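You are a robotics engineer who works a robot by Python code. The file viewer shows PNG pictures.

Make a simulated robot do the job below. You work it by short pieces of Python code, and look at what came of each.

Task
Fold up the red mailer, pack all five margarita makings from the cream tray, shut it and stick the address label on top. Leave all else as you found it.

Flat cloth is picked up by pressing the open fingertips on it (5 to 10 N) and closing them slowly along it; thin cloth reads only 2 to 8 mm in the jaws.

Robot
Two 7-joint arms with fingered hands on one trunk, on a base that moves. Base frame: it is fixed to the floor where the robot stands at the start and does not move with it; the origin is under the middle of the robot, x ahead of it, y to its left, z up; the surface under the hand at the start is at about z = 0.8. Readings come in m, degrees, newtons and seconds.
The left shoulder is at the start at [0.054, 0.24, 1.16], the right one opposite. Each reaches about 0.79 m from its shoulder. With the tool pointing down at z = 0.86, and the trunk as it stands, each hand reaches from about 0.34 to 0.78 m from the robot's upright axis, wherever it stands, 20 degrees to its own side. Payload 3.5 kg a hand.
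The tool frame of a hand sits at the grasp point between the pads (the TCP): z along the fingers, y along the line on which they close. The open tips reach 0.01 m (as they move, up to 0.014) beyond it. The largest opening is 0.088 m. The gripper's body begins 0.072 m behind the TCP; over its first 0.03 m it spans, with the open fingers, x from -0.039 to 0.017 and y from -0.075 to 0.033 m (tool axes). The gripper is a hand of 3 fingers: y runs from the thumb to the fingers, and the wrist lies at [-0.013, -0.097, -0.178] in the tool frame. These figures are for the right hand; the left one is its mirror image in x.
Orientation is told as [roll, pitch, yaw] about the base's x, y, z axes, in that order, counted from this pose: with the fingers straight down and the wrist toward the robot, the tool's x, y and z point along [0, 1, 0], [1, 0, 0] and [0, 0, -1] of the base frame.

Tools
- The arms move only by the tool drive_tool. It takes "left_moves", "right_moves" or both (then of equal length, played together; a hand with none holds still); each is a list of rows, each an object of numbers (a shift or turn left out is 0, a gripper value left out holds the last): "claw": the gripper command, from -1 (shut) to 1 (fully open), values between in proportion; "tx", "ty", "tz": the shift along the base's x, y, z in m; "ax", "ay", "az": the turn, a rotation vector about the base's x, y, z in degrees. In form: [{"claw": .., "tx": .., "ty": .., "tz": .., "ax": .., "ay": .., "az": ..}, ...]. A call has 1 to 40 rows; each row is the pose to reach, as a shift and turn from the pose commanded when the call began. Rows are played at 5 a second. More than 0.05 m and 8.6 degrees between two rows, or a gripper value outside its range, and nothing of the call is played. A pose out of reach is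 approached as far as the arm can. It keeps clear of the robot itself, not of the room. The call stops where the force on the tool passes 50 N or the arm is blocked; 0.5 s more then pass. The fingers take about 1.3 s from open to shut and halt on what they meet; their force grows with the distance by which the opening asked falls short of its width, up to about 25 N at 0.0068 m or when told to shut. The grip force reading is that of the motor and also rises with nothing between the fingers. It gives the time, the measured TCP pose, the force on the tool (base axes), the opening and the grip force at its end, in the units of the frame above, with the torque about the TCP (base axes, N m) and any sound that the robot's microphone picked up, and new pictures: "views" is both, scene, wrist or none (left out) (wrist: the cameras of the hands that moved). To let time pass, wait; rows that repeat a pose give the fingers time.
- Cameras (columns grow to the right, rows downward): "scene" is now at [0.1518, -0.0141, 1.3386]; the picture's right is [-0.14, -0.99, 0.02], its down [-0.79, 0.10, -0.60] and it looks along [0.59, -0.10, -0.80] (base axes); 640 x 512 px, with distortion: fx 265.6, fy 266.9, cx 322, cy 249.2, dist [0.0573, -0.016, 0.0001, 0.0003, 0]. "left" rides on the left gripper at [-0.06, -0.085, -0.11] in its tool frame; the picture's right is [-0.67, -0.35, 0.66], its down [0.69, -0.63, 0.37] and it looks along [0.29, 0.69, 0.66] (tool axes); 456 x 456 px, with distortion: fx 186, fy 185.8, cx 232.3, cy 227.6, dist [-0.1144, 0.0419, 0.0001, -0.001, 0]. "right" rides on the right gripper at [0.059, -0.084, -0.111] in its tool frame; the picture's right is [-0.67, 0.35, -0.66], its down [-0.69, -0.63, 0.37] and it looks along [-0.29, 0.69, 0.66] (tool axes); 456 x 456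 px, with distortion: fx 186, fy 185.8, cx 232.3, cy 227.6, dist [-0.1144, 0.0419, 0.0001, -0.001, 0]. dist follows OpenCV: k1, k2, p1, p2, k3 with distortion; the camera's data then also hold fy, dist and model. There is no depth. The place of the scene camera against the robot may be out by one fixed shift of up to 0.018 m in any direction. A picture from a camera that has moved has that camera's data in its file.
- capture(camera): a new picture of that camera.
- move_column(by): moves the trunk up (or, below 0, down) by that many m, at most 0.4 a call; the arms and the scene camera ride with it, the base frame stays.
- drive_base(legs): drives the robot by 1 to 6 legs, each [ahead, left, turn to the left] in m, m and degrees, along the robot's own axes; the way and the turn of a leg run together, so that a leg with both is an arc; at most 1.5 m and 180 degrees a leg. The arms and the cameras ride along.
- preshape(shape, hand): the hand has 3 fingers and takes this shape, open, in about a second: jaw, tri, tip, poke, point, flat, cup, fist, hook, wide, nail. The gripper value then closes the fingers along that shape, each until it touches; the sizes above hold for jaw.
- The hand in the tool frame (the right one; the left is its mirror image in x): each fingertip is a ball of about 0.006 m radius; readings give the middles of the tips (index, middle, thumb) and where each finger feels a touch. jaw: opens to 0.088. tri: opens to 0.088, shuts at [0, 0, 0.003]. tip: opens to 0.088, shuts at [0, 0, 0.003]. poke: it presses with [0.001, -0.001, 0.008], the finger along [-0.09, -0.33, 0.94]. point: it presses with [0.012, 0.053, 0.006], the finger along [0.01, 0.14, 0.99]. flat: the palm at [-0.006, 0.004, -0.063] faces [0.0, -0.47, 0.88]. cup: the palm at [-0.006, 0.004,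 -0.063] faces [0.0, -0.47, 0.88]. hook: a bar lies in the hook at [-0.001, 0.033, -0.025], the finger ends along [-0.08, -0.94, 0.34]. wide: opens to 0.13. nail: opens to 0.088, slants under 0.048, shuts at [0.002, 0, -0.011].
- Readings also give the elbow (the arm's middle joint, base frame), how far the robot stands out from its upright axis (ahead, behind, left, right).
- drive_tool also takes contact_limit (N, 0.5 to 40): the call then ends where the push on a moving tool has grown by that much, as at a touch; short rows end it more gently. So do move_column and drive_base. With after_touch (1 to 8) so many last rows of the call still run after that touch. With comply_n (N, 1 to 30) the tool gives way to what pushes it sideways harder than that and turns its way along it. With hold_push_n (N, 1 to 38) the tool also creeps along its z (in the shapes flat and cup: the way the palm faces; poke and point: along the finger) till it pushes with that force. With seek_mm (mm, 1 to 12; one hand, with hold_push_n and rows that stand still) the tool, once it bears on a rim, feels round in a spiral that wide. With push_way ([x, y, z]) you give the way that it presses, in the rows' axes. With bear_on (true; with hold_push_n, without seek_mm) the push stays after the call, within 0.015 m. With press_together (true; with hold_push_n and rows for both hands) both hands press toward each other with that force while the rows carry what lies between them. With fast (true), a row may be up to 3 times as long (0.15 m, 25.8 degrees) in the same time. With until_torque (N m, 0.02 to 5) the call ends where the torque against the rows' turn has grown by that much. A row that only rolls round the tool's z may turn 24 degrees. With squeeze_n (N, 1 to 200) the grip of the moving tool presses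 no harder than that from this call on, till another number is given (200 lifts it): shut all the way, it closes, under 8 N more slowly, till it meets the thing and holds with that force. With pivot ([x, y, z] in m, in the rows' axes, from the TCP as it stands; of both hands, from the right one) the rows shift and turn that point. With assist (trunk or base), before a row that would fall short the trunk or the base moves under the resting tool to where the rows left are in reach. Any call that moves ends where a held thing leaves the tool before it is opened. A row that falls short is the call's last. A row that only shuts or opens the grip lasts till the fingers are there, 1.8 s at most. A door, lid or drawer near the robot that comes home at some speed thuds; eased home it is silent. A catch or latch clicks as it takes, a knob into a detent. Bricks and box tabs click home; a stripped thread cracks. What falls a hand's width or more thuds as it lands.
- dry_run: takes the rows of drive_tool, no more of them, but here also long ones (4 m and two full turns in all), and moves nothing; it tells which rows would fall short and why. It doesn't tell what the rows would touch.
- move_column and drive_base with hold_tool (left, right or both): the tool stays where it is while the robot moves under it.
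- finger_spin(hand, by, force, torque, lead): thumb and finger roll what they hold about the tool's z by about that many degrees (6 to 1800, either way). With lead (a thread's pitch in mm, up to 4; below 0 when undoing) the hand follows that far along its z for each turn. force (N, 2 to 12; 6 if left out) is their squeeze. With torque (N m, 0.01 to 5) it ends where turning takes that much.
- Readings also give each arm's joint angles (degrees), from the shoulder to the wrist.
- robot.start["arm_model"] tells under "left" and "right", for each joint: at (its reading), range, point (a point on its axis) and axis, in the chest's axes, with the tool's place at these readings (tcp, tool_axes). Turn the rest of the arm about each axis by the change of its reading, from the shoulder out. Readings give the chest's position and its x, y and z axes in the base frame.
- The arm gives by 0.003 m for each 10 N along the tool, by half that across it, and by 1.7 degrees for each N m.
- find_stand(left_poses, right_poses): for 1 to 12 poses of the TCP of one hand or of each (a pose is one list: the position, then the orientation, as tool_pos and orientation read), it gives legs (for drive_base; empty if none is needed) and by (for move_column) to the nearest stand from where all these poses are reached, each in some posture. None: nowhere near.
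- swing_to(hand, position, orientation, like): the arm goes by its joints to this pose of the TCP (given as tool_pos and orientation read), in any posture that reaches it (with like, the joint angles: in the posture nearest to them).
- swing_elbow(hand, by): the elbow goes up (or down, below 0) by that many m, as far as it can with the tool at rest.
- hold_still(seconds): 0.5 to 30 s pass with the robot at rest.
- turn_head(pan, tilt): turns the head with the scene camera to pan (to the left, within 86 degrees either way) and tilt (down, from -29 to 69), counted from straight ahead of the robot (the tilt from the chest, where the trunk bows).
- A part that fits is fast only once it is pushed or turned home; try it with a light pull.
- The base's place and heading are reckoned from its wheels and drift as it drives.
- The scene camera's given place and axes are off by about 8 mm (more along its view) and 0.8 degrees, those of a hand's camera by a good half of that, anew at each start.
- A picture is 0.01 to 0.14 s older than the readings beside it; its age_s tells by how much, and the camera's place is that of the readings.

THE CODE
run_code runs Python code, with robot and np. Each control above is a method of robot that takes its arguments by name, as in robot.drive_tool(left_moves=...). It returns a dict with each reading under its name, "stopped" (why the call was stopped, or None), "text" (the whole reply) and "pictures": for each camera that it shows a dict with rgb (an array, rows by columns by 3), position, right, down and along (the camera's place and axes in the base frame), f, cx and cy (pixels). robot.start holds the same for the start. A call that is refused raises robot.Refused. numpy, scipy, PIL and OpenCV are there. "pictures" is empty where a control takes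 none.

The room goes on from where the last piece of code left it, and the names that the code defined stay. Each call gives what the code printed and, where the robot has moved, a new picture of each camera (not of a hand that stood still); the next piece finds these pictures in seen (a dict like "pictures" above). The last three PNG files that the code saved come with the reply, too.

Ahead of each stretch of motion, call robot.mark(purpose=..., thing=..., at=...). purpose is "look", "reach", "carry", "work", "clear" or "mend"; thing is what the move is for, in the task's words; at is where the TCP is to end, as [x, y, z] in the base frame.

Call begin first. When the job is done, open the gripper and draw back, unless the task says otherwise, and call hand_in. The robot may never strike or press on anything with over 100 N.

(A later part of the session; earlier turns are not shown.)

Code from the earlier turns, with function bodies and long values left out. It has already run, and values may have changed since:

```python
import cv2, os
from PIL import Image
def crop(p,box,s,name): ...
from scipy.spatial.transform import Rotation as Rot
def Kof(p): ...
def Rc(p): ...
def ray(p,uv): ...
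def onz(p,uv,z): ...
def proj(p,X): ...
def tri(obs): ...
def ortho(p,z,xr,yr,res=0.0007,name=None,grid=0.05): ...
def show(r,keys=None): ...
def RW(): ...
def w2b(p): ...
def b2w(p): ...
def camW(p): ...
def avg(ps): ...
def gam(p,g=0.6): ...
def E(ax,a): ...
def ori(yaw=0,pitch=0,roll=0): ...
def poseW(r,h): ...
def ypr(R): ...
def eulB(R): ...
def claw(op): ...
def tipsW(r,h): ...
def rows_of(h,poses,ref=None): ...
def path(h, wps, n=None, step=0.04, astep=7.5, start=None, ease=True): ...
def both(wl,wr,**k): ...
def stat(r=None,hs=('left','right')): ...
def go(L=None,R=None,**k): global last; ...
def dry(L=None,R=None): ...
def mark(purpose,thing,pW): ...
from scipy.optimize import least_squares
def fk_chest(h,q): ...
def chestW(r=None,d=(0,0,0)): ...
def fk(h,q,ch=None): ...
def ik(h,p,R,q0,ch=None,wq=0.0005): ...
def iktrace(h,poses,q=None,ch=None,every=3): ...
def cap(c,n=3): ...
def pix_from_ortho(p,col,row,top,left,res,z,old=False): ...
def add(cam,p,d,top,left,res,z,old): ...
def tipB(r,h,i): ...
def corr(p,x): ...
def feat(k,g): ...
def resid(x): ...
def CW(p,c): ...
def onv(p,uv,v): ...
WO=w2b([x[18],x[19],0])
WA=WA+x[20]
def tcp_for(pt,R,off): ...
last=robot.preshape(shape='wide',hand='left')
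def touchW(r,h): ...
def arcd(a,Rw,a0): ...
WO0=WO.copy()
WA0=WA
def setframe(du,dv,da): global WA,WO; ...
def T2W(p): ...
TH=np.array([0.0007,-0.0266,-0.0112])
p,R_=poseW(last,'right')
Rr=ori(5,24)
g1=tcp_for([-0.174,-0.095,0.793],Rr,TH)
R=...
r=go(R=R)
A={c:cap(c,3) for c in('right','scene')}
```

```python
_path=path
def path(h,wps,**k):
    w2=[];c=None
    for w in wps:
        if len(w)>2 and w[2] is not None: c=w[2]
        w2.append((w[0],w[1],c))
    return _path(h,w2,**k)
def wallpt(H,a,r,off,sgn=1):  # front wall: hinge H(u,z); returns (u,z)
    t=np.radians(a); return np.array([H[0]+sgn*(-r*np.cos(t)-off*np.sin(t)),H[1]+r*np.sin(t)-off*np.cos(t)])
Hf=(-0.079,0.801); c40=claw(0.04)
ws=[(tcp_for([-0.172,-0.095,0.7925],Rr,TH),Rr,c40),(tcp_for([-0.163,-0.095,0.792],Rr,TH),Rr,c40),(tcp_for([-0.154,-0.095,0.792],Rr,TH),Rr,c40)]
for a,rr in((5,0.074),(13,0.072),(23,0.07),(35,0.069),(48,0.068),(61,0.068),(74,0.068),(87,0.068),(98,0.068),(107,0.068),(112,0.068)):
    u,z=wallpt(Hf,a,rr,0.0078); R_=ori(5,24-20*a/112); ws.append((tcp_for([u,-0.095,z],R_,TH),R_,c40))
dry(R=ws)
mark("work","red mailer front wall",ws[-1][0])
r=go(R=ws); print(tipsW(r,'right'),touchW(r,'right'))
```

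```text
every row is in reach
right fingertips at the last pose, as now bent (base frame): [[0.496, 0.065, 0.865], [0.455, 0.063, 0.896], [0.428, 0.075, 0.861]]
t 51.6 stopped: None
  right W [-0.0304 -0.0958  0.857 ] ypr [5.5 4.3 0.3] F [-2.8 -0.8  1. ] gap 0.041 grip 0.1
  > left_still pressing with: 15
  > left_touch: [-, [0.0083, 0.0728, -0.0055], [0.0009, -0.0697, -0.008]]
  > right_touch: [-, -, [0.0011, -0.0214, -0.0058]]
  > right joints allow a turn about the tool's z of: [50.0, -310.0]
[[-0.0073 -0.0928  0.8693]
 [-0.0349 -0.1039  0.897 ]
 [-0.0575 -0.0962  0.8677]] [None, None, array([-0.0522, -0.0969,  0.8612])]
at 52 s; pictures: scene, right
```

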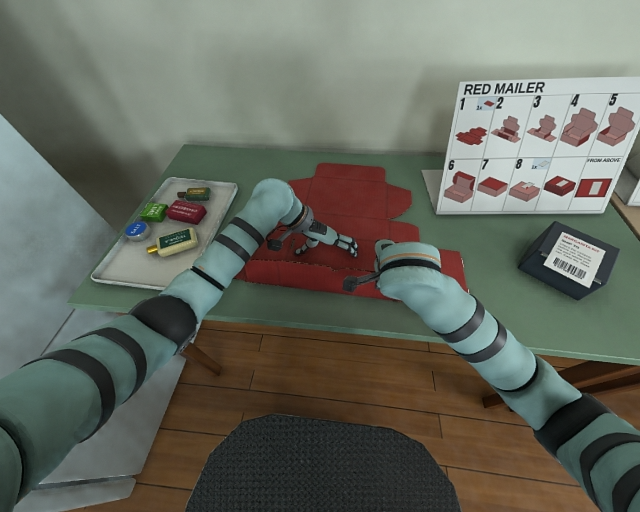

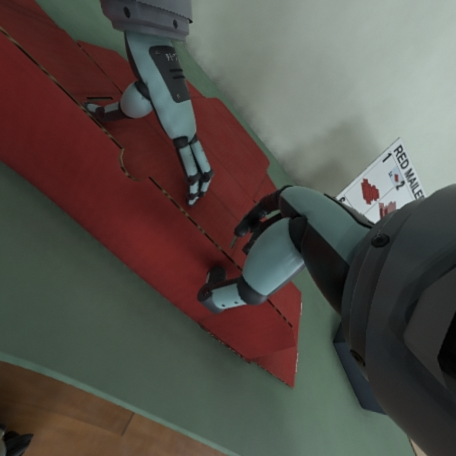

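```python
def T4(R=np.eye(3),t=(0,0,0)):
    M=np.eye(4); M[:3,:3]=R; M[:3,3]=t; return M
def hinge(pt,axis,a):
    R=Rot.from_rotvec(np.array(axis,float)*np.radians(a)).as_matrix(); pt=np.array(pt,float); return T4(R,pt-R@pt)
ST=dict(u=0,v=0,a=0,F=0,B=0,lid=0,tuck=0,dL=0,dR=0,FL=0,FR=0,BL=0,BR=0,SL=0,SR=0,TL=0,TR=0,IL=0,IR=0)
def model(s):
    B=T4(E('z',s['a']),(s['u'],s['v'],0.8015)); out={}; Tm={}
    def add(n,M,pts): Tm[n]=M; out[n]=(np.c_[np.array(pts,float),np.zeros(len(pts)),np.ones(len(pts))]@M.T)[:,:3]
    add('base',B,[(-.079,-.126),(-.079,.126),(.079,.126),(.079,-.126)])
    F=B@hinge((-.079,0,0),(0,1,0),s['F']); add('F',F,[(-.079,-.123),(-.158,-.123),(-.158,-.011),(-.148,0),(-.158,.011),(-.158,.123),(-.079,.123)])
    K=B@hinge((.079,0,0),(0,-1,0),s['B']); add('B',K,[(.079,-.123),(.159,-.123),(.159,.123),(.079,.123)])
    Ld=K@hinge((.159,0,0),(0,-1,0),s['lid']); add('lid',Ld,[(.159,-.113),(.313,-.113),(.313,.113),(.159,.113)])
    Tk=Ld@hinge((.313,0,0),(0,-1,0),s['tuck']); add('tuck',Tk,[(.313,-.109),(.373,-.109),(.386,-.096),(.386,.096),(.373,.109),(.313,.109)])
    for n,g in(('L',1),('R',-1)):
        add('d'+n,Ld@hinge((0,g*.113,0),(g,0,0),s['d'+n]),[(.161,g*.113),(.163,g*.128),(.178,g*.152),(.2,g*.171),(.225,g*.185),(.283,g*.185),(.307,g*.113)])
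        add('F'+n,F@hinge((0,g*.123,0),(g,0,0),s['F'+n]),[(-.082,g*.123),(-.082,g*.197),(-.14,g*.197),(-.153,g*.171),(-.157,g*.123)])
        add('B'+n,K@hinge((0,g*.123,0),(g,0,0),s['B'+n]),[(.082,g*.123),(.082,g*.197),(.14,g*.197),(.153,g*.171),(.157,g*.123)])
        S=B@hinge((0,g*.126,0),(g,0,0),s['S'+n]); add('S'+n,S,[(-.079,g*.126),(-.079,g*.205),(.079,g*.205),(.079,g*.126)])
        T=S@hinge((0,g*.205,0),(g,0,0),s['T'+n]); add('T'+n,T,[(-.077,g*.205),(-.077,g*.212),(.077,g*.212),(.077,g*.205)])
        add('I'+n,T@hinge((0,g*.212,0),(g,0,0),s['I'+n]),[(-.077,g*.212),(-.074,g*.289),(.074,g*.289),(.077,g*.212)])
        for m,h in(('a',1),('b',-1)): add('slot'+n+m,B,[(h*.026,g*.1175),(h*.058,g*.1175),(h*.058,g*.122),(h*.026,g*.122)])
    model.T=Tm
    return out
def over(p,cam,s,box=None,sc=3,name=None,extra=None,g=0.75,only=None):
    q=CW(p,cam); H,W_=q['rgb'].shape[:2]; box=box or (0,0,W_,H)
    im=np.ascontiguousarray(np.array(Image.fromarray(gam(q,g)['rgb']).crop(box).resize(((box[2]-box[0])*sc,(box[3]-box[1])*sc),Image.LANCZOS)))
    def px(X):
        X=np.array(X,float).reshape(-1,3); c=(X-q['position'])@Rc(q); uv=proj(q,X); bad=(c[:,2]<0.01)|(np.hypot(c[:,0],c[:,1])>2.0*c[:,2]); o=(uv-box[:2]+0.5)*sc; o[bad]=np.nan; return o
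    if s is not None:
        for n,P_ in model(s).items():
            if only and n not in only: continue
            for i in range(len(P_)):
                a,b=P_[i],P_[(i+1)%len(P_)]; m=max(2,int(np.linalg.norm(a-b)/0.004)); uv=px(a+(b-a)*np.linspace(0,1,m)[:,None])
                for w in uv:
                    if np.isfinite(w).all(): cv2.circle(im,(int(w[0]),int(w[1])),1,(0,255,255),-1)
    for X in (extra if extra is not None else []):
        w=px(X)[0]
        if np.isfinite(w).all(): cv2.circle(im,(int(w[0]),int(w[1])),3,(255,255,0),1)
    if name: Image.fromarray(im).save(name)
    return im
A={c:cap(c,3) for c in('left','right','scene')}
ortho(CW(A['scene'],'scene'),0.8025,(-0.22,0.42),(-0.33,0.33),0.0006,'a.png',grid=0.02)
ST['F']=112
over(A['left'],'left',ST,name='b.png',sc=2); over(A['right'],'right',ST,name='c.png',sc=2);
```

```text
at 52 s; pictures: a.png, b.png, c.png
```

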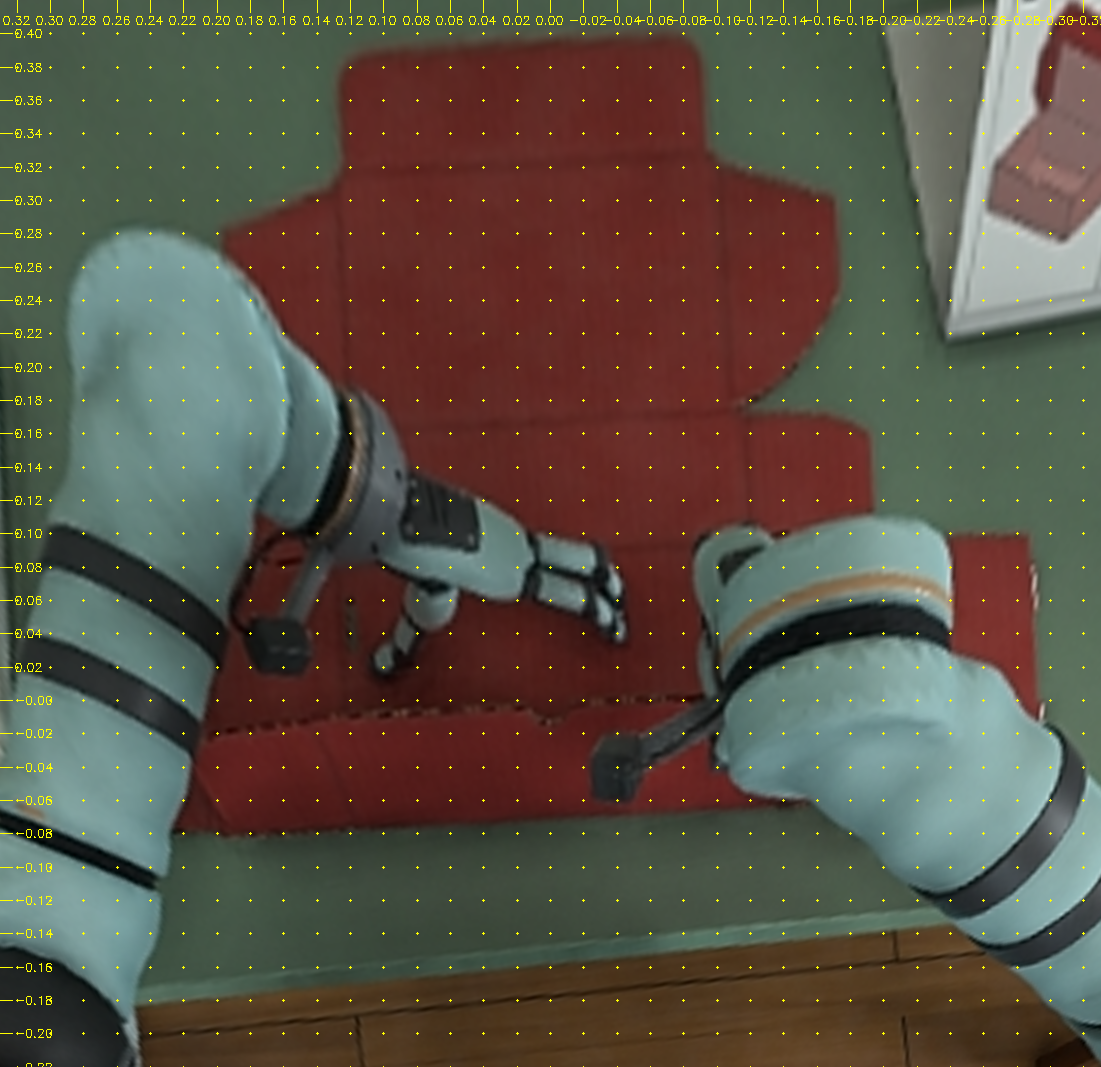

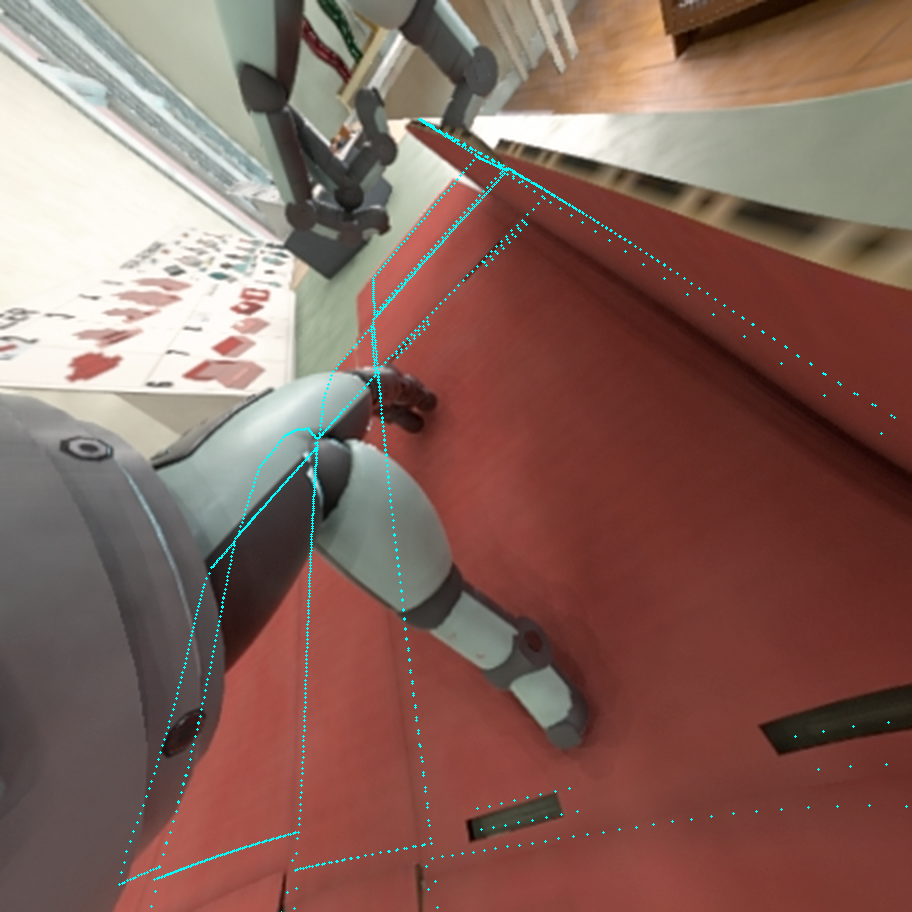

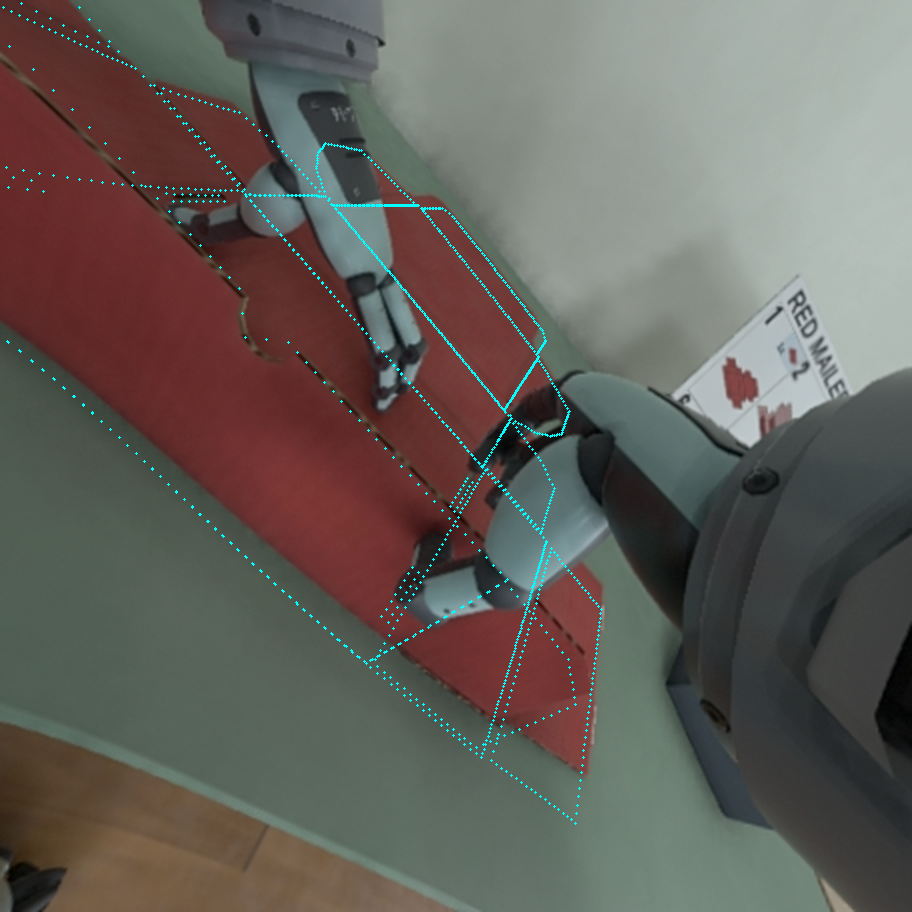

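```python
setframe(0.010,0.0,2.7)
p,R_=poseW(last,'right')
mark("clear","red mailer front wall",p+[-0.034,0,-0.002])
r=go(R=[(p+[-0.008,0,0.001],R_),(p+[-0.022,0,0.001],R_),(p+[-0.034,0,-0.002],R_)]); print(tipsW(r,'right'),touchW(r,'right'))
A={c:cap(c,3) for c in('left','right','scene')}
ST['F']=90
over(A['left'],'left',ST,name='b.png',sc=2); over(A['right'],'right',ST,name='c.png',sc=2); over(A['scene'],'scene',ST,box=(220,150,490,330),name='a.png',sc=4);
```

```text
frame [0.5239 0.1519 0.    ] -10.857544216761344
t 53.3 stopped: None
  right W [-0.0806 -0.0927  0.8536] ypr [2.7 4.4 0.3] F [-1.3 -0.5 -0.1] gap 0.041 grip 0.1
  > left_still pressing with: 15
  > left_touch: [-, [0.0083, 0.0746, -0.0059], [0.0, -0.0711, -0.0082]]
  > right_touch: [-, -, [0.0041, -0.0223, -0.0133]]
  > right joints allow a turn about the tool's z of: [40.0, -320.0]
[[-0.0575 -0.0907  0.8659]
 [-0.0856 -0.1005  0.8936]
 [-0.1083 -0.0907  0.8636]] [None, None, array([-0.104 , -0.0897,  0.8652])]
at 53 s; pictures: scene, right, b.png, c.png, a.png
```

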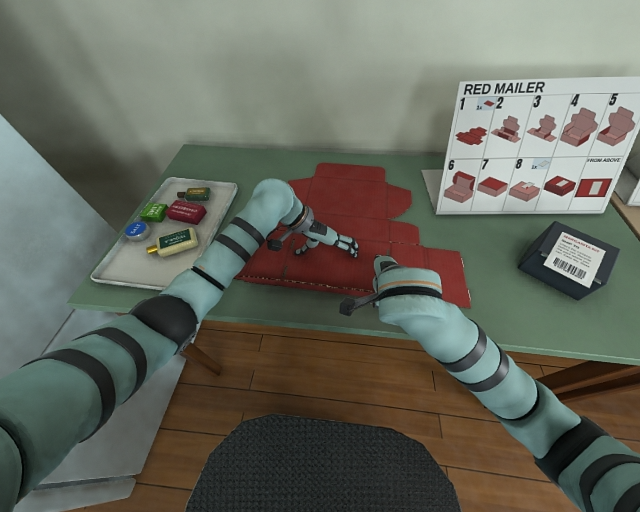

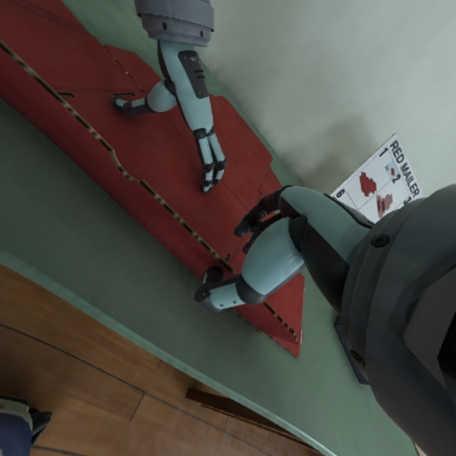

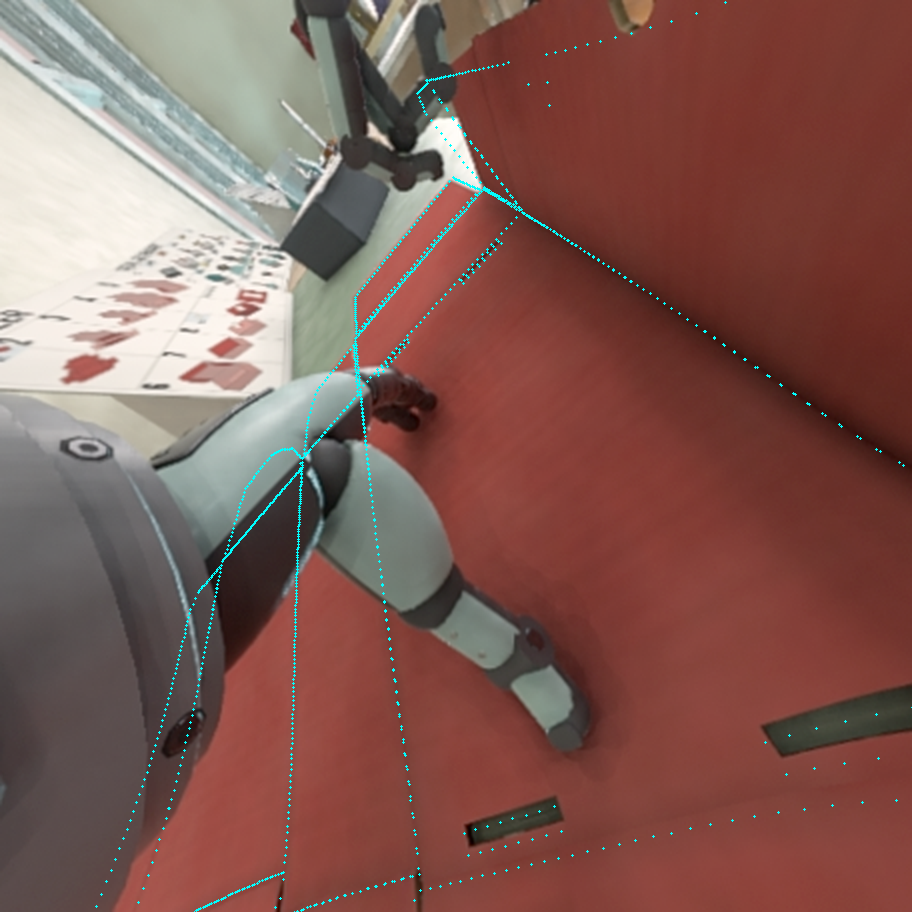

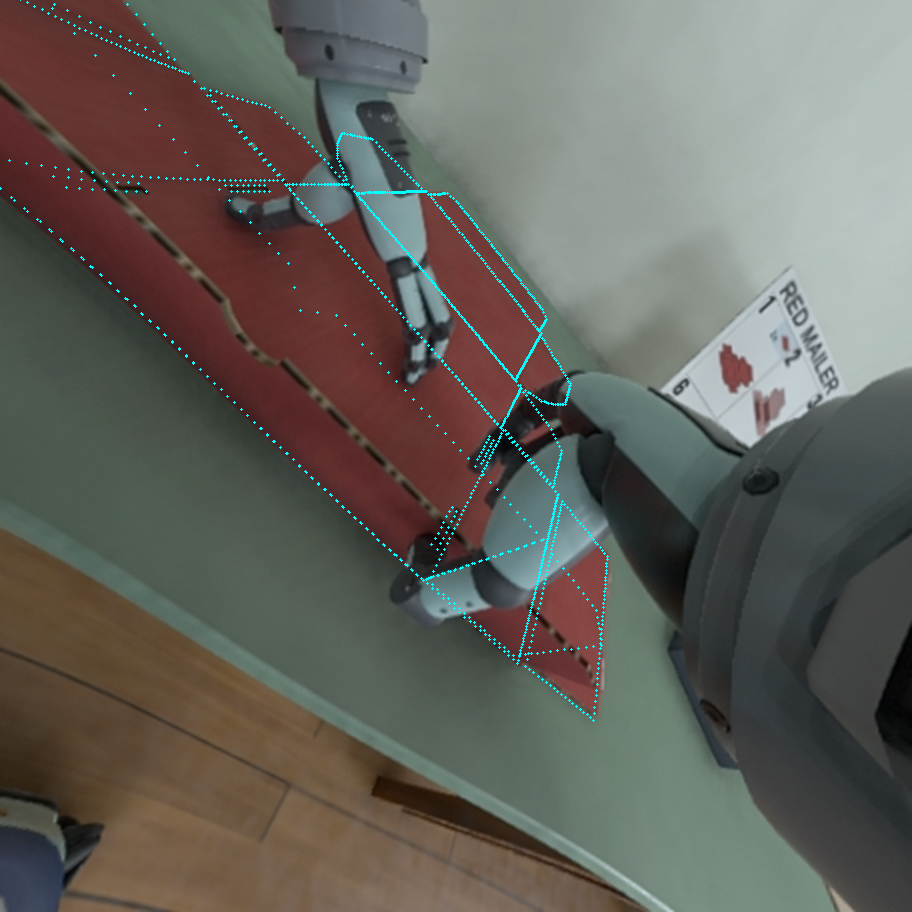

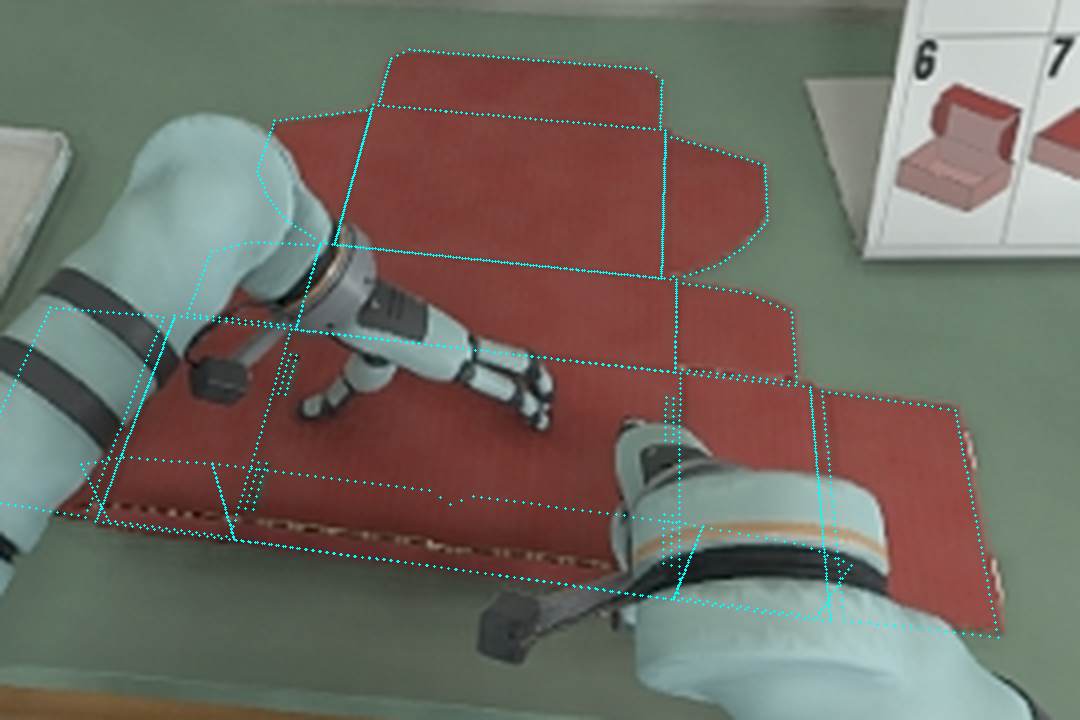

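```python
def still(t=1.0):
    global last
    last=robot.hold_still(seconds=t)
    out={}
    for h in('left','right'):
        f=last.get(h+'_mean force',last[h+'_ft_force']); out[h]=(np.array(f)@RW()).round(2)
    print('t',last['time'],out,'torque R',(np.array(last['right_wrist_torque'])@RW()).round(3)); return out
still(1); still(2);
```

```text
t 54.3 {'left': array([ 2.73,  0.14, 14.6 ]), 'right': array([-1.53, -0.28,  0.14])} torque R [-0.006 -0.022  0.04 ]
t 56.3 {'left': array([ 3.23, -1.  , 14.74]), 'right': array([-1.26,  0.28, -0.05])} torque R [-0.047 -0.019 -0.02 ]
at 56 s; pictures: scene
```

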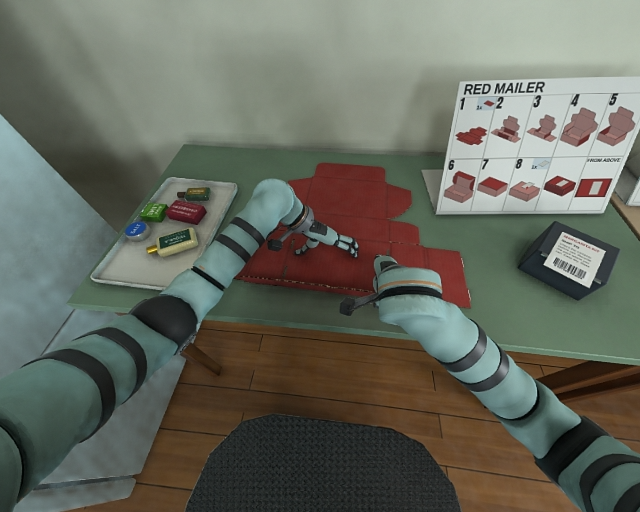

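```python
TH=np.array([0.0007,-0.0266,-0.0115]); ws=[]
for a in(78,90,103,116,128,139,147,151):
    u,z=wallpt(Hf,a,0.067,0.0085); R_=ori(0,4); ws.append((tcp_for([u,-0.092+0.012*min(1,(a-71)/45),z],R_,TH),R_))
dry(R=ws)
mark("work","red mailer front wall",ws[-1][0])
r=go(R=ws); print(tipsW(r,'right'),touchW(r,'right')); still(0.6)
A={c:cap(c,2) for c in('left','right','scene')}
ST['F']=150
over(A['left'],'left',ST,name='b.png',sc=2); over(A['scene'],'scene',ST,box=(220,150,490,330),name='a.png',sc=4);
```

```text
every row is in reach
right fingertips at the last pose, as now bent (base frame): [[0.537, 0.069, 0.844], [0.506, 0.066, 0.872], [0.486, 0.082, 0.842]]
t 58.4 stopped: None
  right W [ 0.0023 -0.08    0.837 ] ypr [ 0.1  3.5 -0.1] F [-10.5  -1.   13.8] gap 0.0403 grip 0.1
  > left_still pressing with: 15
  > left_touch: [-, [0.0077, 0.0736, -0.0053], [-0.0023, -0.0711, -0.0098]]
  > right_touch: [-, -, [0.0009, -0.0244, -0.0047]]
  > right joints allow a turn about the tool's z of: [50.0, -300.0]
[[ 0.0257 -0.0791  0.849 ]
 [-0.0025 -0.0873  0.8771]
 [-0.0271 -0.0759  0.8468]] [None, None, array([-0.0224, -0.0791,  0.8402])]
t 59.0 {'left': array([ 3.94,  0.2 , 15.18]), 'right': array([-10.61,  -0.51,  13.77])} torque R [0.004 0.296 0.04 ]
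at 59 s; pictures: scene, right, b.png, a.png
```

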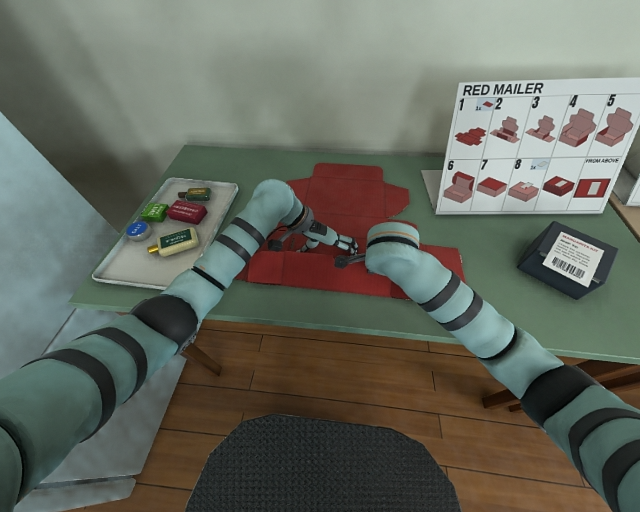

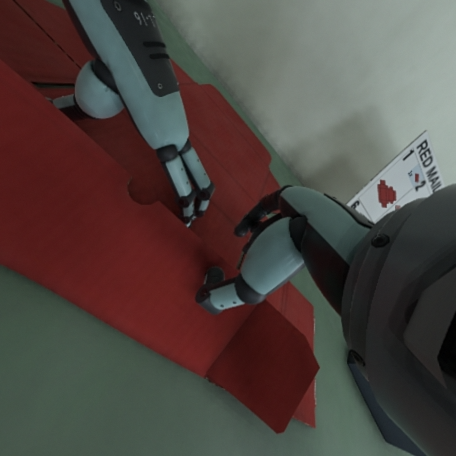

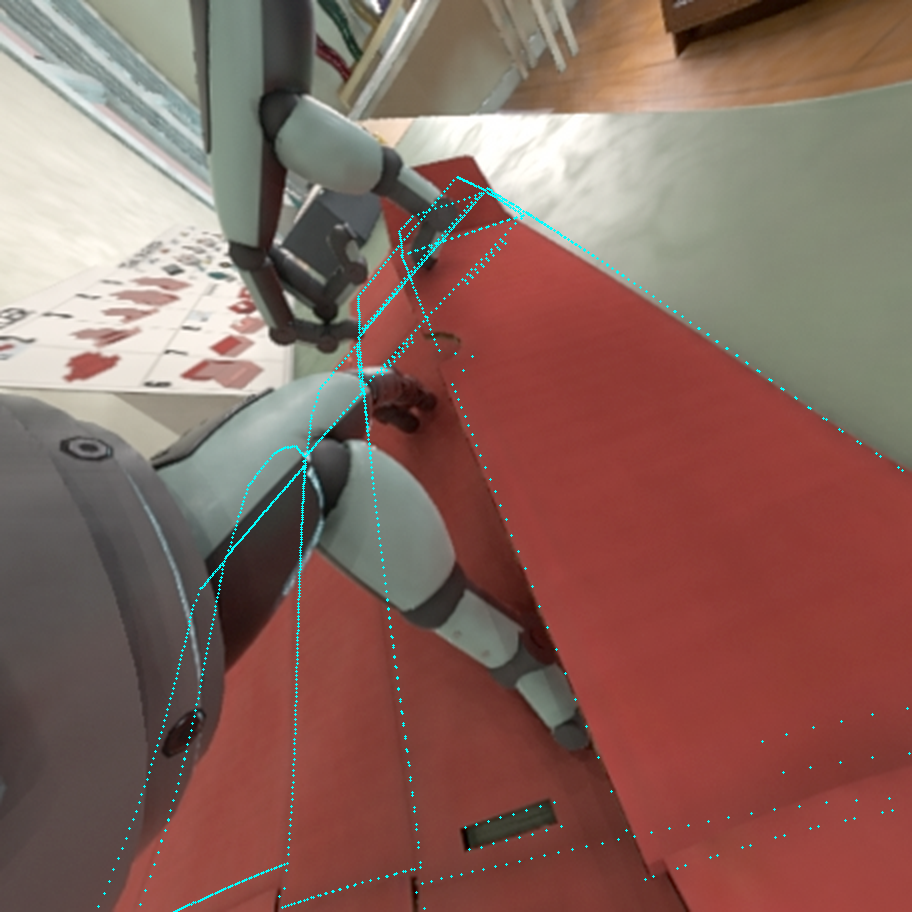

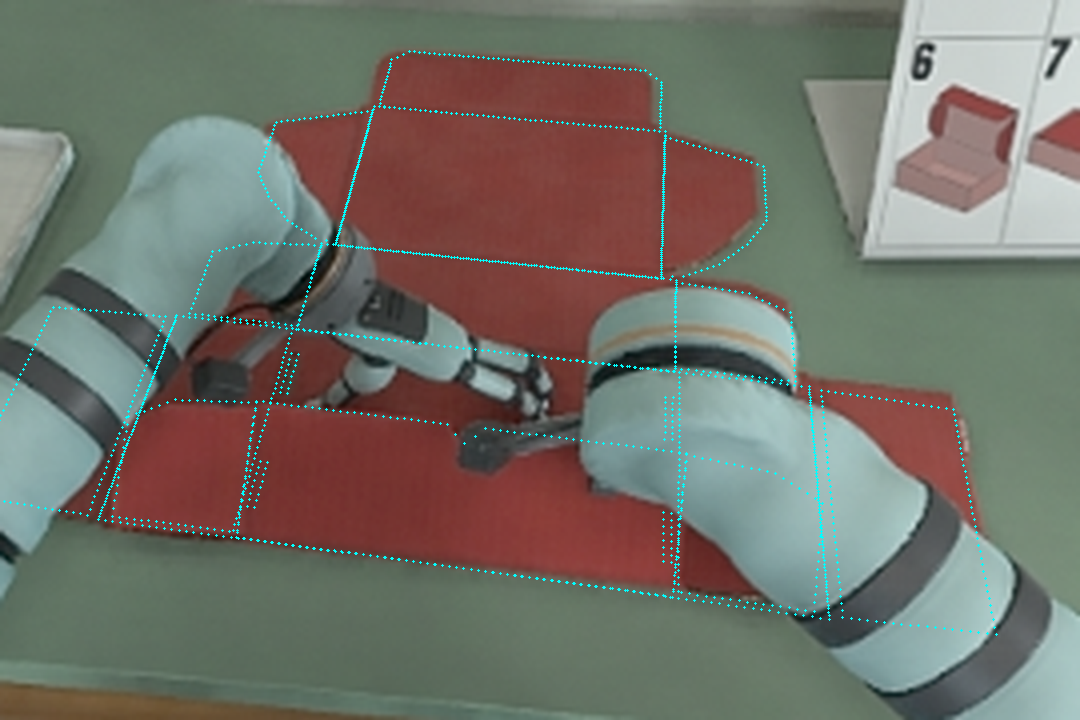

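```python
crop(gam(A['right']),(170,240,350,456),5,'a.png'); crop(gam(A['left']),(160,50,300,200),7,'b.png'); crop(gam(A['scene']),(230,225,480,310),5,'c.png')
```

```text
at 59 s; pictures: a.png, b.png, c.png
```

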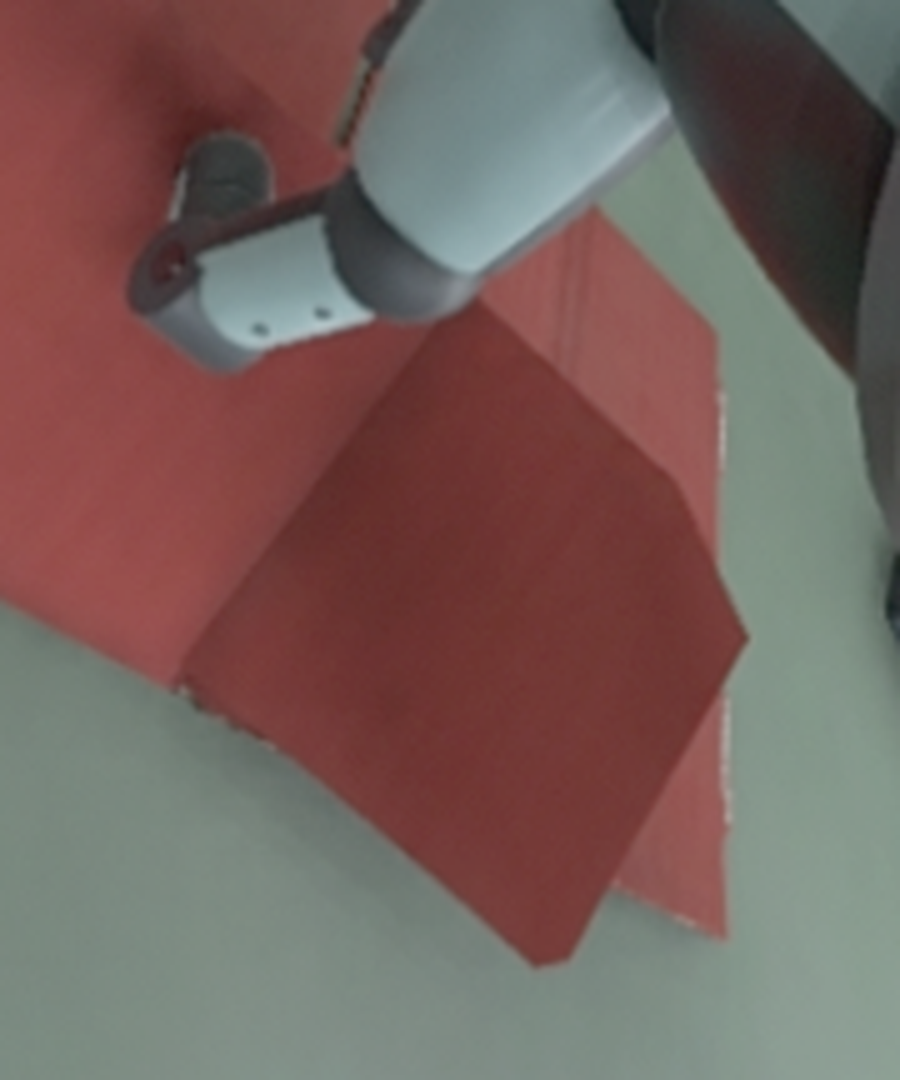

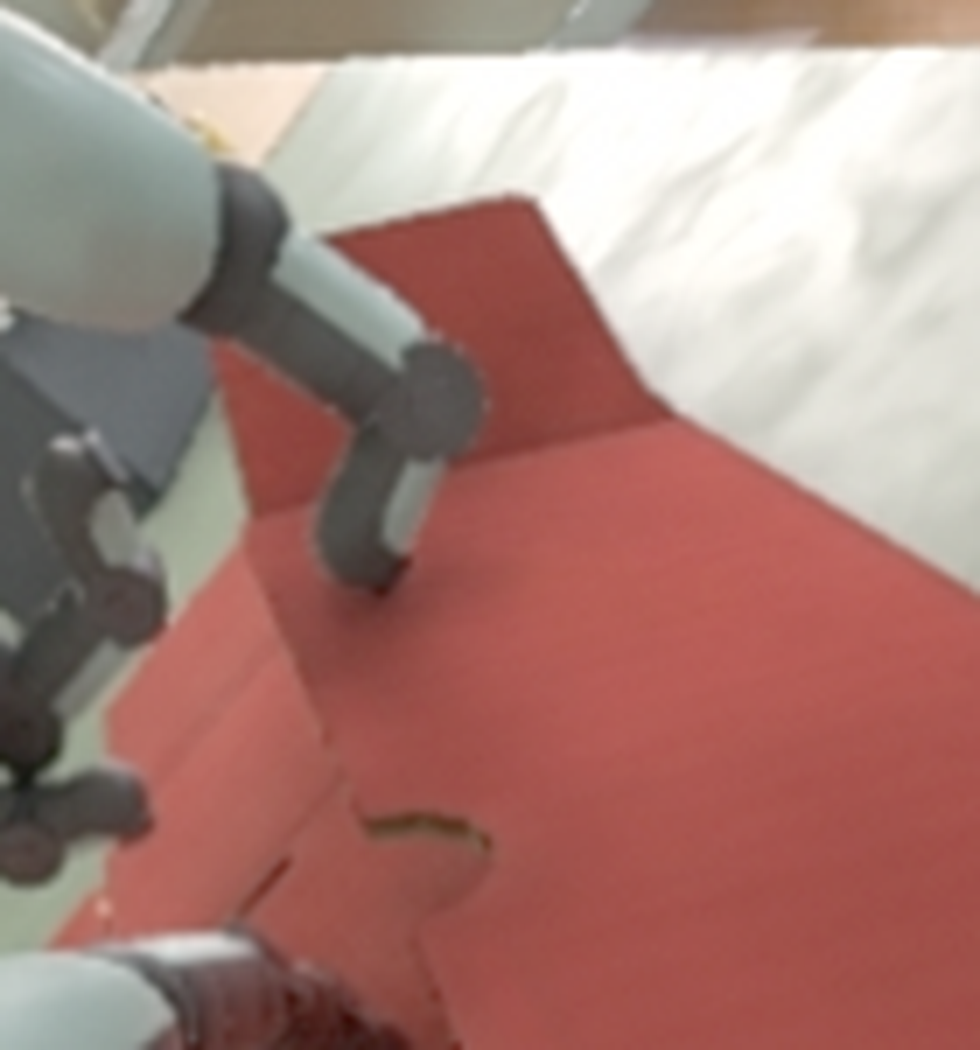

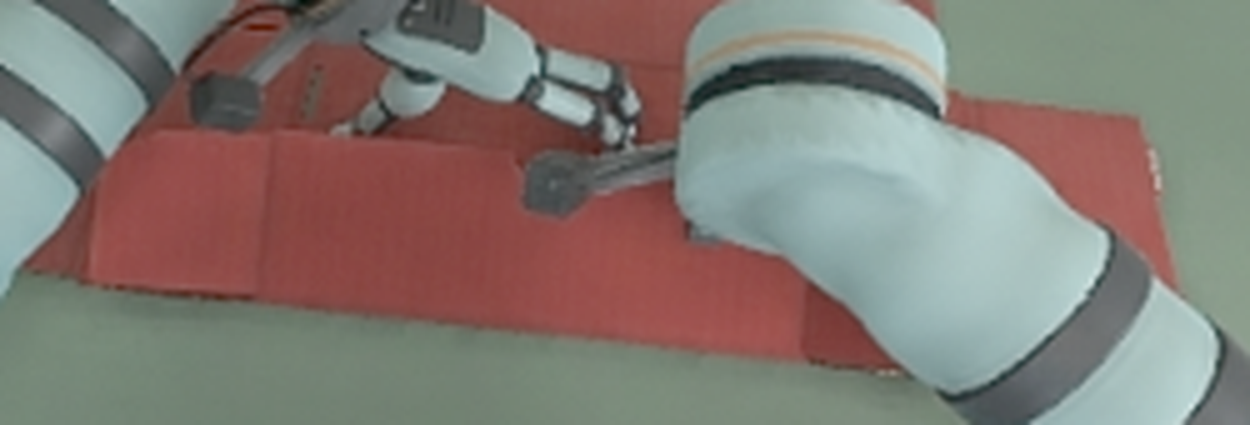

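```python
ws=[]
for a in(140,126,110,95,82,74):
    u,z=wallpt(Hf,a,0.067,0.0085); R_=ori(0,4); ws.append((tcp_for([u+0.003,-0.08,z],R_,TH),R_))
mark("clear","red mailer front wall",ws[-1][0])
r=go(R=ws); print(tipsW(r,'right'),touchW(r,'right'))
A={c:cap(c,2) for c in('left','right','scene')}
ST.update(F=90,u=0.003,a=1.0)
over(A['left'],'left',ST,name='b.png',sc=2); over(A['right'],'right',ST,name='c.png',sc=2); over(A['scene'],'scene',ST,box=(220,150,490,330),name='a.png',sc=4);
```

```text
t 60.6 stopped: None
  right W [-0.0739 -0.0803  0.8497] ypr [-0.5  4.2  0.1] F [-0.5  1.  -1. ] gap 0.0396 grip 0.0
  > left_still pressing with: 15
  > left_touch: [-, [0.008, 0.0739, -0.0058], [-0.0016, -0.0709, -0.0089]]
  > right joints allow a turn about the tool's z of: [30.0, -320.0]
[[-0.0507 -0.0796  0.8619]
 [-0.0792 -0.0877  0.8897]
 [-0.1005 -0.0784  0.8601]] None
at 61 s; pictures: scene, right, b.png, c.png, a.png
```

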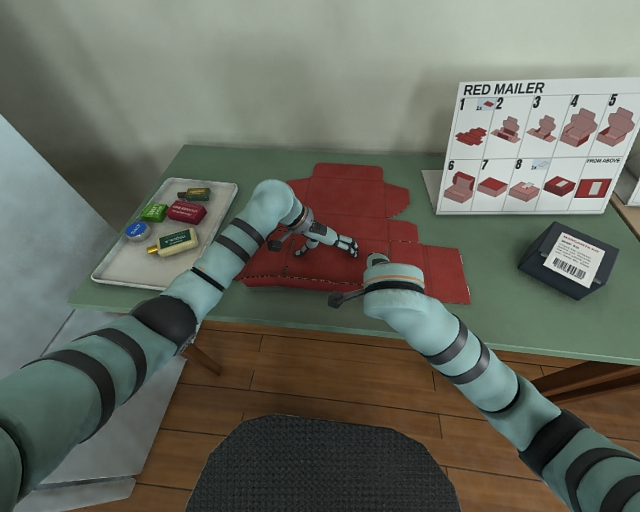

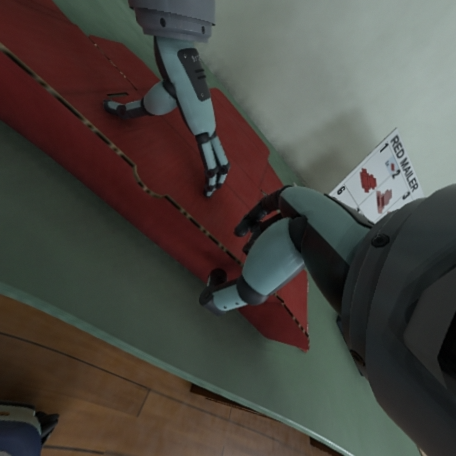

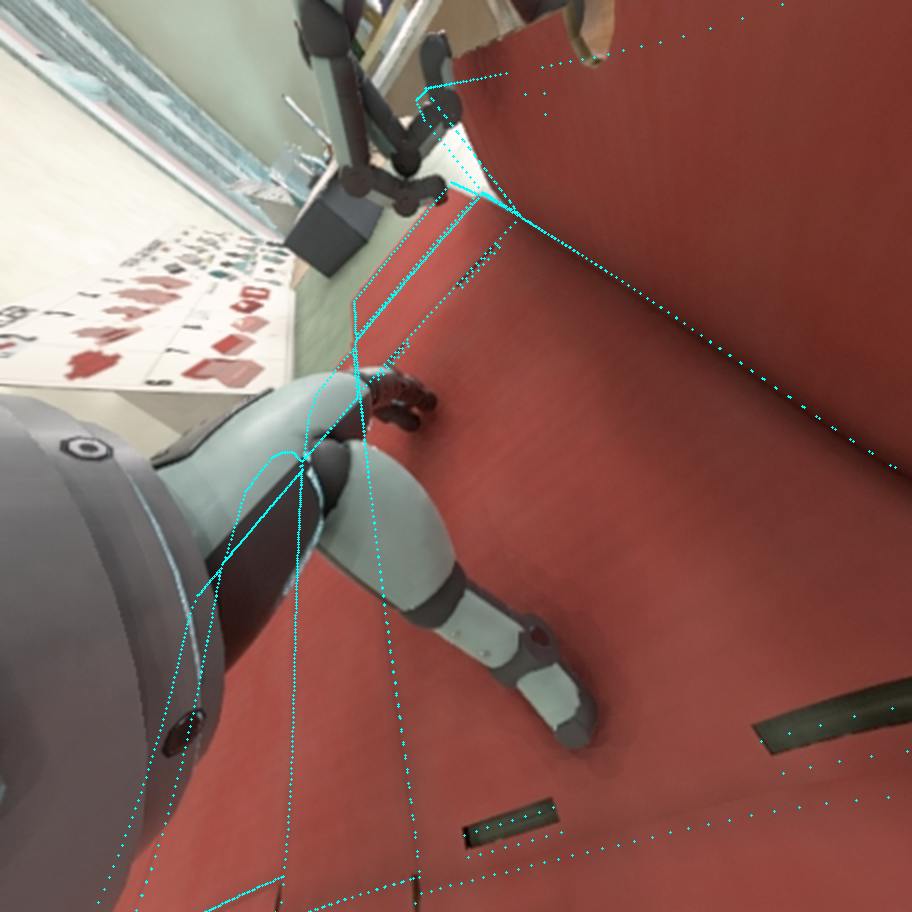

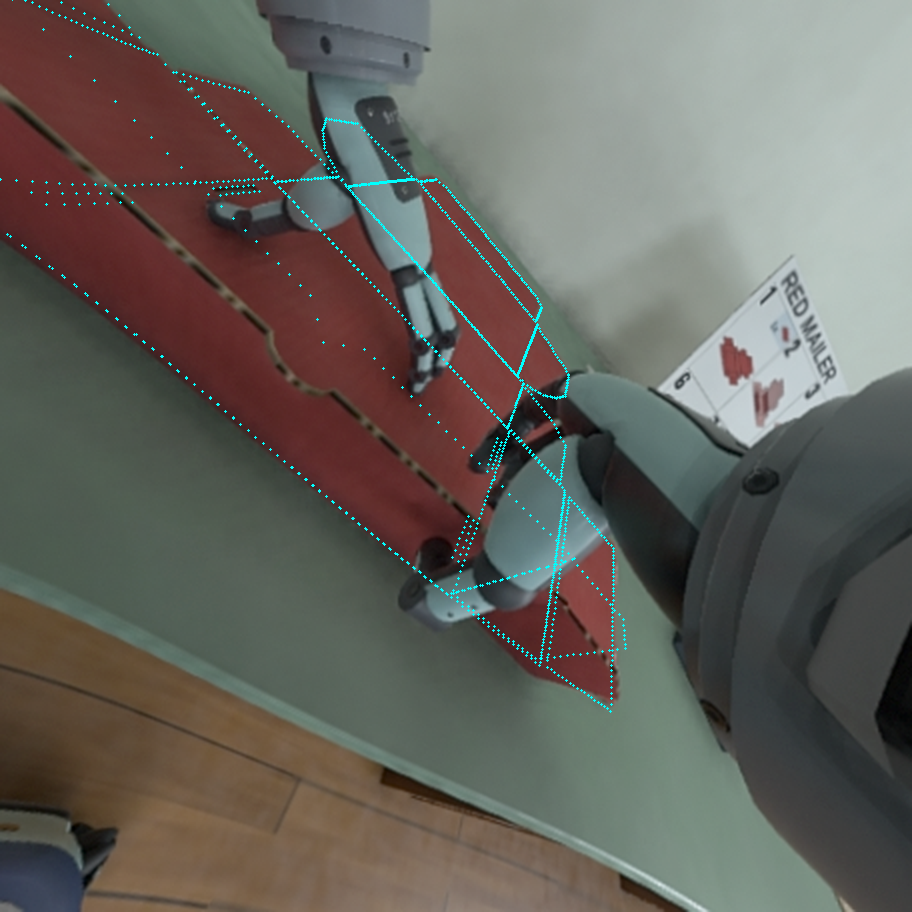

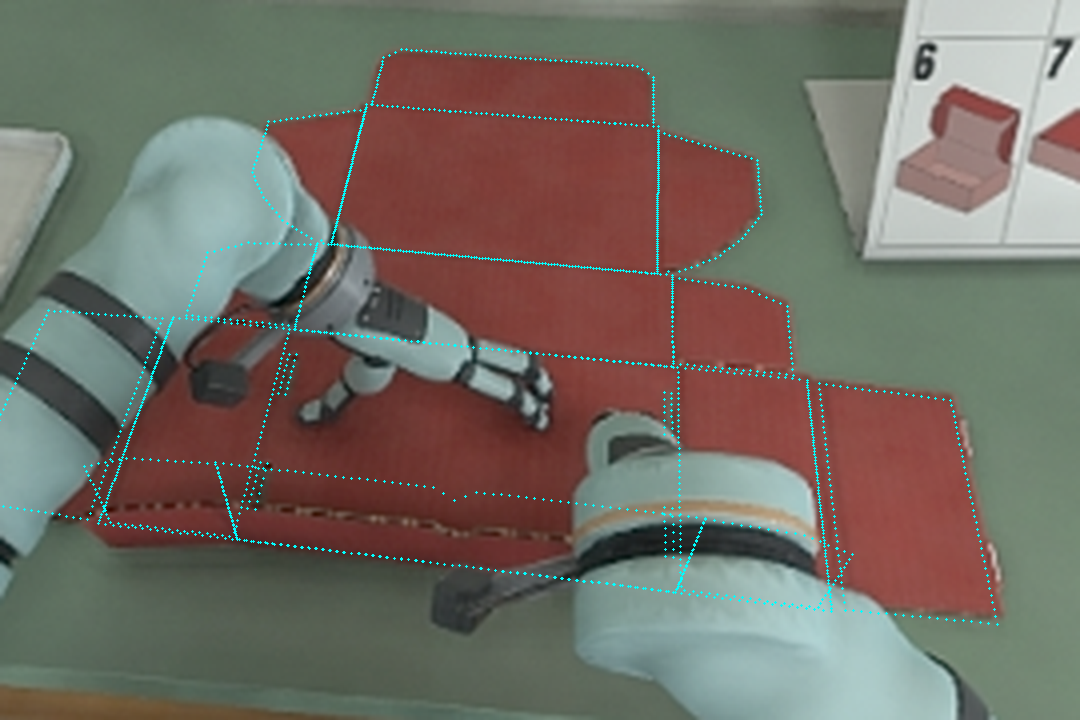

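```python
def fit(s,keys,pts=(),edges=(),verbose=True,prior=None):
    # pts: (picture,cam,panel,vertex,(col,row)); edges: (picture,cam,panel,i,j,(col,row))
    cams={}
    def C(p,c):
        if id(p) not in cams: cams[id(p)]=CW(p,c)
        return cams[id(p)]
    sc={k:(0.001 if k in('u','v') else 1) for k in keys}
    def f(x):
        t=dict(s); t.update({k:v*sc[k] for k,v in zip(keys,x)}); M=model(t); o=[]
        for p,c,n,i,uv in pts: o+=list(proj(C(p,c),M[n][i])[0]-np.array(uv))
        for p,c,n,i,j,uv in edges:
            q=C(p,c); d=ray(q,uv)[0]; nn=np.cross(M[n][i]-q['position'],M[n][j]-q['position']); o.append(q['f']*d@nn/np.linalg.norm(nn))
        o+=[(v-s[k]/sc[k])*(prior or {}).get(k,0.01) for k,v in zip(keys,x)]
        return np.array(o)
    r_=least_squares(f,[s[k]/sc[k] for k in keys]); t=dict(s); t.update({k:round(float(v*sc[k]),4) for k,v in zip(keys,r_.x)})
    if verbose: print({k:t[k] for k in keys},'res',r_.fun[:-len(keys)].round(1))
    return t
def cp(c,r_,box,sc): return (c/sc+box[0]-0.5,r_/sc+box[1]-0.5)
sb=(220,150,490,330); fb=(0,0,456,456)
ST=fit(ST,['F','FL','FR'],pts=[(A['scene'],'scene','FL',1,cp(113,546,sb,4)),(A['right'],'right','FR',1,cp(535,676,fb,2)),(A['right'],'right','FR',2,cp(617,702,fb,2)),(A['right'],'right','F',2,cp(330,392,fb,2)),(A['right'],'right','F',4,cp(270,332,fb,2))],
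  edges=[(A['scene'],'scene','F',5,4,cp(300,517,sb,4)),(A['scene'],'scene','F',1,2,cp(540,537,sb,4)),(A['right'],'right','F',4,5,cp(100,175,fb,2))])
over(A['right'],'right',ST,name='c.png',sc=2); over(A['scene'],'scene',ST,box=sb,name='a.png',sc=4);
```

```text
{'F': 75.2655, 'FL': -9.8289, 'FR': -7.4761} res [-1.5 -0.1 -2.9 -0.3 -0.3 -1.  -2.8 -4.  -4.  -3.5  1.7  0.2 -0. ]
at 61 s; pictures: c.png, a.png
```

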